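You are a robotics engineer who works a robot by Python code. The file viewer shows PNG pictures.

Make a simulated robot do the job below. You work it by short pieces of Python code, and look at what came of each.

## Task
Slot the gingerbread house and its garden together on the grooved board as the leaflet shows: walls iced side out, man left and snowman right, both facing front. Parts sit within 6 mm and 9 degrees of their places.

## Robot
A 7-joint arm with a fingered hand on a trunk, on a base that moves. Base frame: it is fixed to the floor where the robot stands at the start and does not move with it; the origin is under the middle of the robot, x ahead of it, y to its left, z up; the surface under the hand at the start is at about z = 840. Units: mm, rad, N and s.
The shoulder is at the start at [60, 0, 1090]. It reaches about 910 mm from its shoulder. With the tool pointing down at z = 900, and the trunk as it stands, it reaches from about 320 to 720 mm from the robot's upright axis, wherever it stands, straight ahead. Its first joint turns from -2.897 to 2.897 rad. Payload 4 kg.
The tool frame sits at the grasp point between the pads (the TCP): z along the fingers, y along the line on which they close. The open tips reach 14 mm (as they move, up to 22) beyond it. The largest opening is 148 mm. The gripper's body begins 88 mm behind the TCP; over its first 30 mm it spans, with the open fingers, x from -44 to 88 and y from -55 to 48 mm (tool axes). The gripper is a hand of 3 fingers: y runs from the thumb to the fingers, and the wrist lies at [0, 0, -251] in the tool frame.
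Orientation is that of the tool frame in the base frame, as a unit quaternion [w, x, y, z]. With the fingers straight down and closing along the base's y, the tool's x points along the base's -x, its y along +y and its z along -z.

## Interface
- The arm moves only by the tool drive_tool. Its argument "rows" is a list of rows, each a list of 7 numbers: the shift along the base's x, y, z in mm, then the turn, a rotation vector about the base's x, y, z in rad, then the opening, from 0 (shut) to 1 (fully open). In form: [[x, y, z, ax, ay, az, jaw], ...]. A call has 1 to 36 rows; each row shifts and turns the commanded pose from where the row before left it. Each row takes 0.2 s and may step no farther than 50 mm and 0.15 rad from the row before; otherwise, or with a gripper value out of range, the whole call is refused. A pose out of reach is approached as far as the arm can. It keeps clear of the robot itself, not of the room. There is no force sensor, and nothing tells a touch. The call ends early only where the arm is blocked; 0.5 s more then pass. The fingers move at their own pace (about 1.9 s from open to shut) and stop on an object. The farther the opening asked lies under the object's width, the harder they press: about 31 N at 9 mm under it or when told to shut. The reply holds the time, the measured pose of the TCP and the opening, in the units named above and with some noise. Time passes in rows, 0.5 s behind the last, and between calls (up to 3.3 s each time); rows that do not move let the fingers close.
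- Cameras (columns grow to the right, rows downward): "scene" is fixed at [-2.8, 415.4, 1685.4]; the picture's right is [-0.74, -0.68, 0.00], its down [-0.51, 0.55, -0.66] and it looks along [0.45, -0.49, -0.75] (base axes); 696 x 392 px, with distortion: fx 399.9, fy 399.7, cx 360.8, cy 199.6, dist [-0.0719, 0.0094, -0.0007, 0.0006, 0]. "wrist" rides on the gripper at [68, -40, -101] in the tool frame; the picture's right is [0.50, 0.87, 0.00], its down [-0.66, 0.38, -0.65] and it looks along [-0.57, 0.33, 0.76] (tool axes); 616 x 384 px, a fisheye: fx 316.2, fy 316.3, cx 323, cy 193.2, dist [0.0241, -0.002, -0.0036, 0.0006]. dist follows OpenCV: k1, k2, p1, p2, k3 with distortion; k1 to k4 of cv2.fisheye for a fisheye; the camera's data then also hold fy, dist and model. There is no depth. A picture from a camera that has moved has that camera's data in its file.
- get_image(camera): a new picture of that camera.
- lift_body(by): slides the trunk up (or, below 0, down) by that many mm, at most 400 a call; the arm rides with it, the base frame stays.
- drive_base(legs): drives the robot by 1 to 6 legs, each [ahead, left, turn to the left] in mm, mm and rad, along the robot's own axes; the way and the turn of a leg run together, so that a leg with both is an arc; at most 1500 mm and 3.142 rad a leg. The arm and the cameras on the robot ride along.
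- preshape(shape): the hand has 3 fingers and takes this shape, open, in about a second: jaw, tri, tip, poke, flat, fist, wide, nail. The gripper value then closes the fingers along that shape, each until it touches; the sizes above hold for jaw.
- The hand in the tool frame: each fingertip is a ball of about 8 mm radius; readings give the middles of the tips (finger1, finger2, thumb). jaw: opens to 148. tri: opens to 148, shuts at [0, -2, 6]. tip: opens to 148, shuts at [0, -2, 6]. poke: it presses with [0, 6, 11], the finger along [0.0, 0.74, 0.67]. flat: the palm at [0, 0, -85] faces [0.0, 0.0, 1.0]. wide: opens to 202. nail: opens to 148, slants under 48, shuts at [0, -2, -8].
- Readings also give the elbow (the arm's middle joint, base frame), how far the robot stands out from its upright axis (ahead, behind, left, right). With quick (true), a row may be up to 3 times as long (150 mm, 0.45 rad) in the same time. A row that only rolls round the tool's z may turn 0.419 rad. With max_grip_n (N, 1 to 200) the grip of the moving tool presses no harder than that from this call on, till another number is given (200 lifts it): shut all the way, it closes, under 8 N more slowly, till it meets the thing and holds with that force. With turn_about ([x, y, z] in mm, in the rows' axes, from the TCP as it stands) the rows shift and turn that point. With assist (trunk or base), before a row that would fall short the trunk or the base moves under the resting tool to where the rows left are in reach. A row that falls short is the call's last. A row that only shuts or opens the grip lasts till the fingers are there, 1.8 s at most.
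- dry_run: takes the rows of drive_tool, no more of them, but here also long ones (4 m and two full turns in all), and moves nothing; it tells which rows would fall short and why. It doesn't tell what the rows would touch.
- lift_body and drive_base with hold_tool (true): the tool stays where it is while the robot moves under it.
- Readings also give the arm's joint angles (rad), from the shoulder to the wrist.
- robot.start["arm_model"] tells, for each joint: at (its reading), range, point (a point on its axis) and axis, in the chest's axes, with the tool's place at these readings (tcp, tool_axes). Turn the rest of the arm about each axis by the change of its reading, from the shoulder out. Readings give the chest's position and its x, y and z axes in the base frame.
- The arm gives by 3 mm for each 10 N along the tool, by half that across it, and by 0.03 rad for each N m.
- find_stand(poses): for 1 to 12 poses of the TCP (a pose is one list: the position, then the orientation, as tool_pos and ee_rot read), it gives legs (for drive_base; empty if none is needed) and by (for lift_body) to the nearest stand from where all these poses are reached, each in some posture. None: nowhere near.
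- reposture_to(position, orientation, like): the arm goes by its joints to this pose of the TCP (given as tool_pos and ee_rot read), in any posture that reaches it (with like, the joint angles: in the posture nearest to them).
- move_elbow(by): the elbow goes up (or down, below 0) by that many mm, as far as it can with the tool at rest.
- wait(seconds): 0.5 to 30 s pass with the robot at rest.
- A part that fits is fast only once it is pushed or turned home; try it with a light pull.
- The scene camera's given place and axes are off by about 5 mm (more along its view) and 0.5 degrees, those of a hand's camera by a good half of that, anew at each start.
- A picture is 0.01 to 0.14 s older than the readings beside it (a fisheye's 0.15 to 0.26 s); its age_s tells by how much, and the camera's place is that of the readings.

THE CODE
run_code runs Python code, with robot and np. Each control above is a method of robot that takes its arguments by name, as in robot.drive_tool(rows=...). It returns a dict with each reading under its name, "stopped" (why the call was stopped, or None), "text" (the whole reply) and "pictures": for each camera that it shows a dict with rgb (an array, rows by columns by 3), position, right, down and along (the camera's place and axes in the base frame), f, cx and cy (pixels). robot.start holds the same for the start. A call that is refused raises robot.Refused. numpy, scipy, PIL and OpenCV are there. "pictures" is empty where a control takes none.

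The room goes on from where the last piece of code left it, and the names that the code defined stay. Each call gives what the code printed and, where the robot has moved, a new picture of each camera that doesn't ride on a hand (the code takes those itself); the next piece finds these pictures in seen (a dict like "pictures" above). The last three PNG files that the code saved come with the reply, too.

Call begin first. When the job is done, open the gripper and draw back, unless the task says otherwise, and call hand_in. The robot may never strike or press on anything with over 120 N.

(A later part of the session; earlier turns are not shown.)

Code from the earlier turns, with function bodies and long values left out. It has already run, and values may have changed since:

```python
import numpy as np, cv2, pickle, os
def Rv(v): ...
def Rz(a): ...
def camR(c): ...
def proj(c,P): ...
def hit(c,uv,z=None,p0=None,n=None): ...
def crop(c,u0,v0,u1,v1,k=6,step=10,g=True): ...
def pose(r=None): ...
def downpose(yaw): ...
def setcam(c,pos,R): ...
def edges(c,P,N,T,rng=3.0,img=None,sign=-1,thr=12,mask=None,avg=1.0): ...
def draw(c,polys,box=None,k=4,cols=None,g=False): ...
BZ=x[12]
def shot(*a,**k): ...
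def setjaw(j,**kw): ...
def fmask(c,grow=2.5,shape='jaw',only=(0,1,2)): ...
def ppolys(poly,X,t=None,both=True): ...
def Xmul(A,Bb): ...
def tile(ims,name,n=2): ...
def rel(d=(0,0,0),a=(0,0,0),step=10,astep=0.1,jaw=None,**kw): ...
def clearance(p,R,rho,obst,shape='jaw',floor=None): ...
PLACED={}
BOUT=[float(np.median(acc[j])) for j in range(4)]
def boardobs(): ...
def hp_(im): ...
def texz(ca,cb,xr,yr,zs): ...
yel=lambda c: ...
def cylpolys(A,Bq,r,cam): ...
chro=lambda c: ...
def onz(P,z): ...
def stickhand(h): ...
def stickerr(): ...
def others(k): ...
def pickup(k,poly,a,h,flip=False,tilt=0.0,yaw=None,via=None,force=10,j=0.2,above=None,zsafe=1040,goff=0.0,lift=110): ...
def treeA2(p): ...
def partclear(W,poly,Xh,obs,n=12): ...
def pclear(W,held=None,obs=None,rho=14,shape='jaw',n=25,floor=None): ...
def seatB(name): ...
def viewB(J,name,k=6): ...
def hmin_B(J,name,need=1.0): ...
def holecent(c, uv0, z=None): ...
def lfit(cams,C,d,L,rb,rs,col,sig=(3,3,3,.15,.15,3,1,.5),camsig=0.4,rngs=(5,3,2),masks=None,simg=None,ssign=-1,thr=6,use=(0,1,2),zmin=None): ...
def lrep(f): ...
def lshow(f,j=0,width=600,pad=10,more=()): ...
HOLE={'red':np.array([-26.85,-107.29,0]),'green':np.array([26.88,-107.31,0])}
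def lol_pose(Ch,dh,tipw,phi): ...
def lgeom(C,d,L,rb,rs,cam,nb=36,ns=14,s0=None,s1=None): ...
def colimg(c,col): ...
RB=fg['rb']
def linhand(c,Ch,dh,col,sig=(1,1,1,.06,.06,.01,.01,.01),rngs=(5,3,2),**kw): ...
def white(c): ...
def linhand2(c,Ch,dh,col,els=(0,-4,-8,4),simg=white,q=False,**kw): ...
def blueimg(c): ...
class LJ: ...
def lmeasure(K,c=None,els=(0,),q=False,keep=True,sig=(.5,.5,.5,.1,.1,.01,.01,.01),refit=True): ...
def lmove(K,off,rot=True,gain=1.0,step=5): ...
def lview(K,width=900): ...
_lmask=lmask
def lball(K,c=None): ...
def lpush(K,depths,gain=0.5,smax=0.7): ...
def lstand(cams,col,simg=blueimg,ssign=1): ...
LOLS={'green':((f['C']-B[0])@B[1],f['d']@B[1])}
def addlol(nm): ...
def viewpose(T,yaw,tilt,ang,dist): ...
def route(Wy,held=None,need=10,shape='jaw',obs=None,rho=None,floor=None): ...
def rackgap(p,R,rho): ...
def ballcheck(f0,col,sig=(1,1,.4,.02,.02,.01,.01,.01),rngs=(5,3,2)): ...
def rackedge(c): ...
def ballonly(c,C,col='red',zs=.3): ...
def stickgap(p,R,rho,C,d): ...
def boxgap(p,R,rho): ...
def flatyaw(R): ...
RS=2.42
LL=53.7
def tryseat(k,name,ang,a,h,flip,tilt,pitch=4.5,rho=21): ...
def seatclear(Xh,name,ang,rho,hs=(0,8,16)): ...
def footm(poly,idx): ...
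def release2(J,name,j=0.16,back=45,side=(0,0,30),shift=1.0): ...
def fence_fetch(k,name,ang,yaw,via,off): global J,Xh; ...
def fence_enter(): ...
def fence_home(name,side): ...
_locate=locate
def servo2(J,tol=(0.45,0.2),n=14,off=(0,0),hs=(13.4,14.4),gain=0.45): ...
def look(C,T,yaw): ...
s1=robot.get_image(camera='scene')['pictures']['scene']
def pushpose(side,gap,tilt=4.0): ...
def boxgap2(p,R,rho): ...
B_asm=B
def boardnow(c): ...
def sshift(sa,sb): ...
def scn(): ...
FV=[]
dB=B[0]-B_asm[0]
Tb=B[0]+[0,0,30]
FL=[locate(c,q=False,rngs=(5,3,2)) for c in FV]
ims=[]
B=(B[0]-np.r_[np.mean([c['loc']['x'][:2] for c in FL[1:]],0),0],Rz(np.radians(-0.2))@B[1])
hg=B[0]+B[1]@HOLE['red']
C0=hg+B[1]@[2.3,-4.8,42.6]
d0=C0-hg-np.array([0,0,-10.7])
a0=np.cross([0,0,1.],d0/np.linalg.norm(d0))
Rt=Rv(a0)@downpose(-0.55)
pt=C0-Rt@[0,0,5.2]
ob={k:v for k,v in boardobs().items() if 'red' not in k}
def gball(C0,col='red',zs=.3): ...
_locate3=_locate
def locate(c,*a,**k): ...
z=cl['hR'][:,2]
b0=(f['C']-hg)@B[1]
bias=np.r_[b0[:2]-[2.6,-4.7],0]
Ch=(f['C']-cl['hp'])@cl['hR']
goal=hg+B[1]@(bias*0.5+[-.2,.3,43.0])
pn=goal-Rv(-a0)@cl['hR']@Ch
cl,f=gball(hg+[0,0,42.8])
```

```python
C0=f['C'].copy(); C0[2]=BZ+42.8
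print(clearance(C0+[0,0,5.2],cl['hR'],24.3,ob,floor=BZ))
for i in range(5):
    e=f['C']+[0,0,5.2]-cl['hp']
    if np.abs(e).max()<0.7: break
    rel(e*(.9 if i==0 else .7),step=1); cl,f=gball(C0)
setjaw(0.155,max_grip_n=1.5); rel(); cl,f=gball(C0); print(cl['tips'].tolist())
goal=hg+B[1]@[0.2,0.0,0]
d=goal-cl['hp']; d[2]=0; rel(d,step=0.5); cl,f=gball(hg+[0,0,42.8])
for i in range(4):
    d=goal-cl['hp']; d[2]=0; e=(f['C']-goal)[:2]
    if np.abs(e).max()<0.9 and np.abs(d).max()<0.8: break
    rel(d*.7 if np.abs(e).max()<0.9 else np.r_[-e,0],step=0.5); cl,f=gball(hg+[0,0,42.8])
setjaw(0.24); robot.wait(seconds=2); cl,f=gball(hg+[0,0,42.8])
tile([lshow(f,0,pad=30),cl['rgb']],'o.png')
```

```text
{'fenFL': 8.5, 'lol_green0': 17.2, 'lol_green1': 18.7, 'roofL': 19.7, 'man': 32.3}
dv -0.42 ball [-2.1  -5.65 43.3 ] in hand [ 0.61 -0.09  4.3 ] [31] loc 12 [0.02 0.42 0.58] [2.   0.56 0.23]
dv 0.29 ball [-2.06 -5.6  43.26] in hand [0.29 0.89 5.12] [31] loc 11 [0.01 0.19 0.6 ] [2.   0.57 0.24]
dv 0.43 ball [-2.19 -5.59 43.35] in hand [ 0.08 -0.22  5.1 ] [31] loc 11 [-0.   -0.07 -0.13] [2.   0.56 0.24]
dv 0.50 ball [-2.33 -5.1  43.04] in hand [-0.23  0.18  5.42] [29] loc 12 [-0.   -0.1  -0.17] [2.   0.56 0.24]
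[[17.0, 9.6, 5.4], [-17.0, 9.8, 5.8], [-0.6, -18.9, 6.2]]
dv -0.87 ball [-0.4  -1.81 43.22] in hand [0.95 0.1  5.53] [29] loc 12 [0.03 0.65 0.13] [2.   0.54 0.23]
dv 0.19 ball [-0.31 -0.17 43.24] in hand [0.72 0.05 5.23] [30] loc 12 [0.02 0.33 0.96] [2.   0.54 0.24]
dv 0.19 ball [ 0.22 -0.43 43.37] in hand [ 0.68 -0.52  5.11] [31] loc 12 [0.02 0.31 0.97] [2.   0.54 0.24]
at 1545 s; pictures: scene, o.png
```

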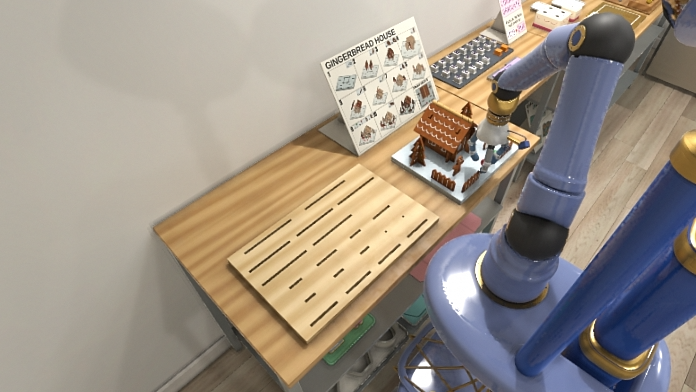

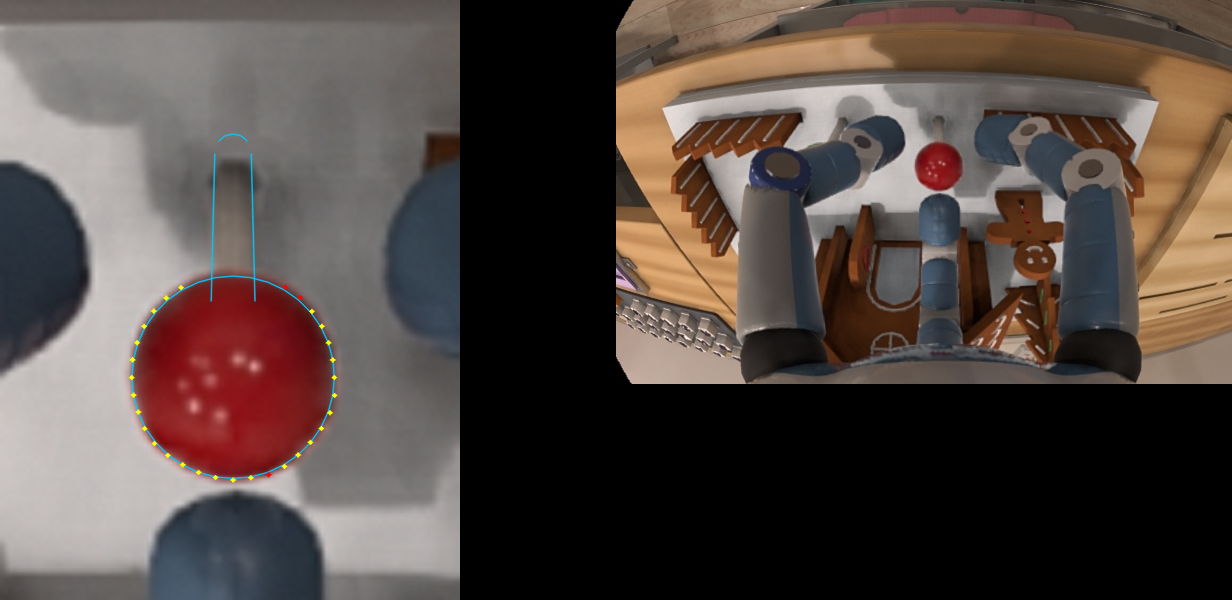

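```python
rel([0,0,30],step=5); rel([-20,0,80],step=15); setjaw(0.9,max_grip_n=200); FV=[]
for C,yaw in (([150,-480,1130],-0.55),([290,-270,1150],-1.7)):
    w=look(np.array(C)+dB,Tb+[10,0,20],yaw); route([w],need=15); FV.append(shot())
FL=[_locate3(c,q=False,rngs=(5,3,2)) for c in FV]
for nm in ('red','green'):
    hw=B[0]+B[1]@HOLE[nm]; f=lfit(FL,hw+[0,0,43],[0,0,-1],LL,RB,RS,nm,sig=(3,3,3,.001,.001,.01,.3,.01),camsig=.3,rngs=(7,3,2),masks=[_lmask(c) for c in FL],use=(0,),thr=4); b=(f['C']-hw)@B[1]
    print(nm,b,np.degrees(np.arctan2(np.hypot(*b[:2]),b[2]+5)).round(1),f['n'])
route([([370,-60,1100],-1.57)],need=15); setjaw(1.0); robot.wait(seconds=2)
s=scn(); print(pose()[0],sshift(s1,s))
tile([np.ascontiguousarray(crop(c,130,0,490,335,k=2.6,g=False)[::-1,::-1]) for c in FV],'o.png',2)
```

```text
part (1000000000.0,) hand (31.9, 'stick', 0, 0.04)
rows [1]
every row is in reach
part (1000000000.0,) hand (42.4, 'stick', 0, 0.21)
rows [2]
every row is in reach
loc [ 1.37 -0.06  0.7 ] [-0.   -0.02  0.08] n 29 med 0.07 sd [0.86 0.63 0.36]
loc [-0.02  1.59 -0.06] [ 0.01 -0.    0.05] n 60 med 0.07 sd [0.42 1.1  0.41]
red [ 0.28  0.45 42.33] 0.6 [31, 31]
green [ 0.59  0.1  43.04] 0.7 [31, 31]
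part (1000000000.0,) hand (86.0, 'stick', 0, 0.04)
rows [2]
every row is in reach
[ 368.7  -58.2 1099.4] (array([31.3, 16.7]), 0.82)
at 1559 s; pictures: scene, o.png
```

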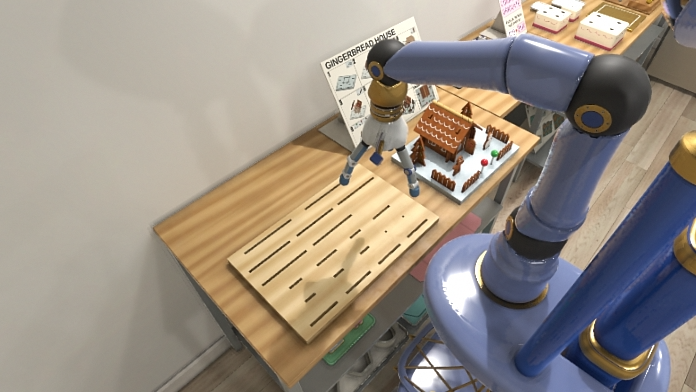

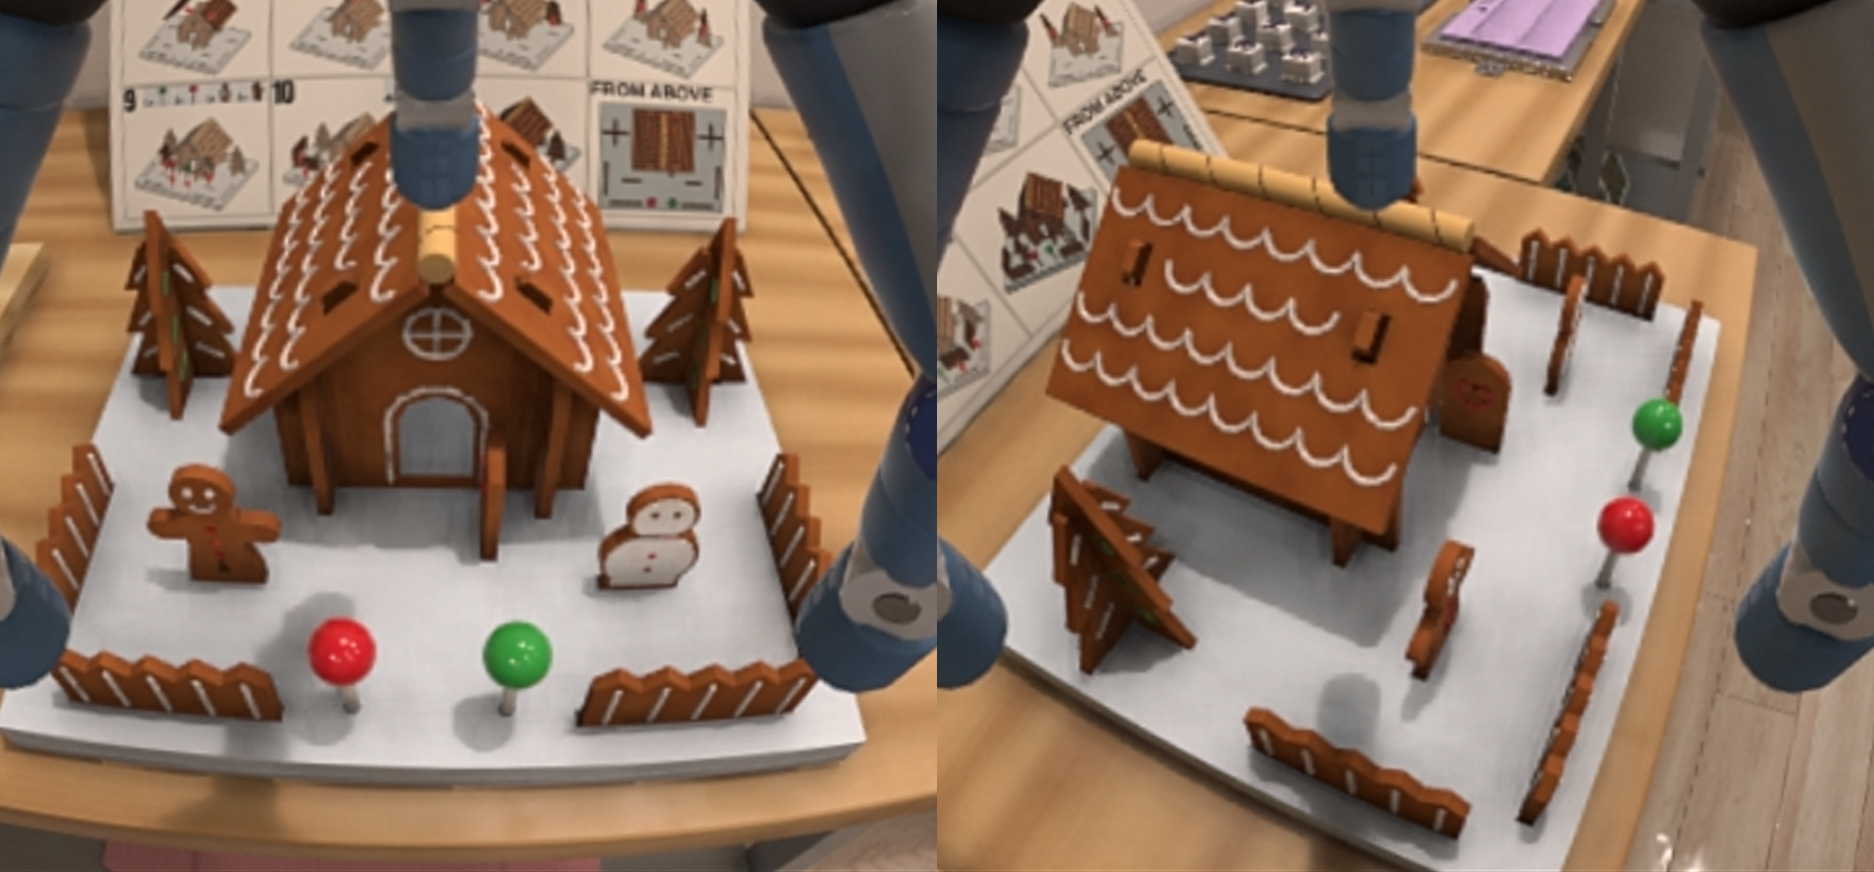

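Request:
hand_in()

```text
Handed in.
```

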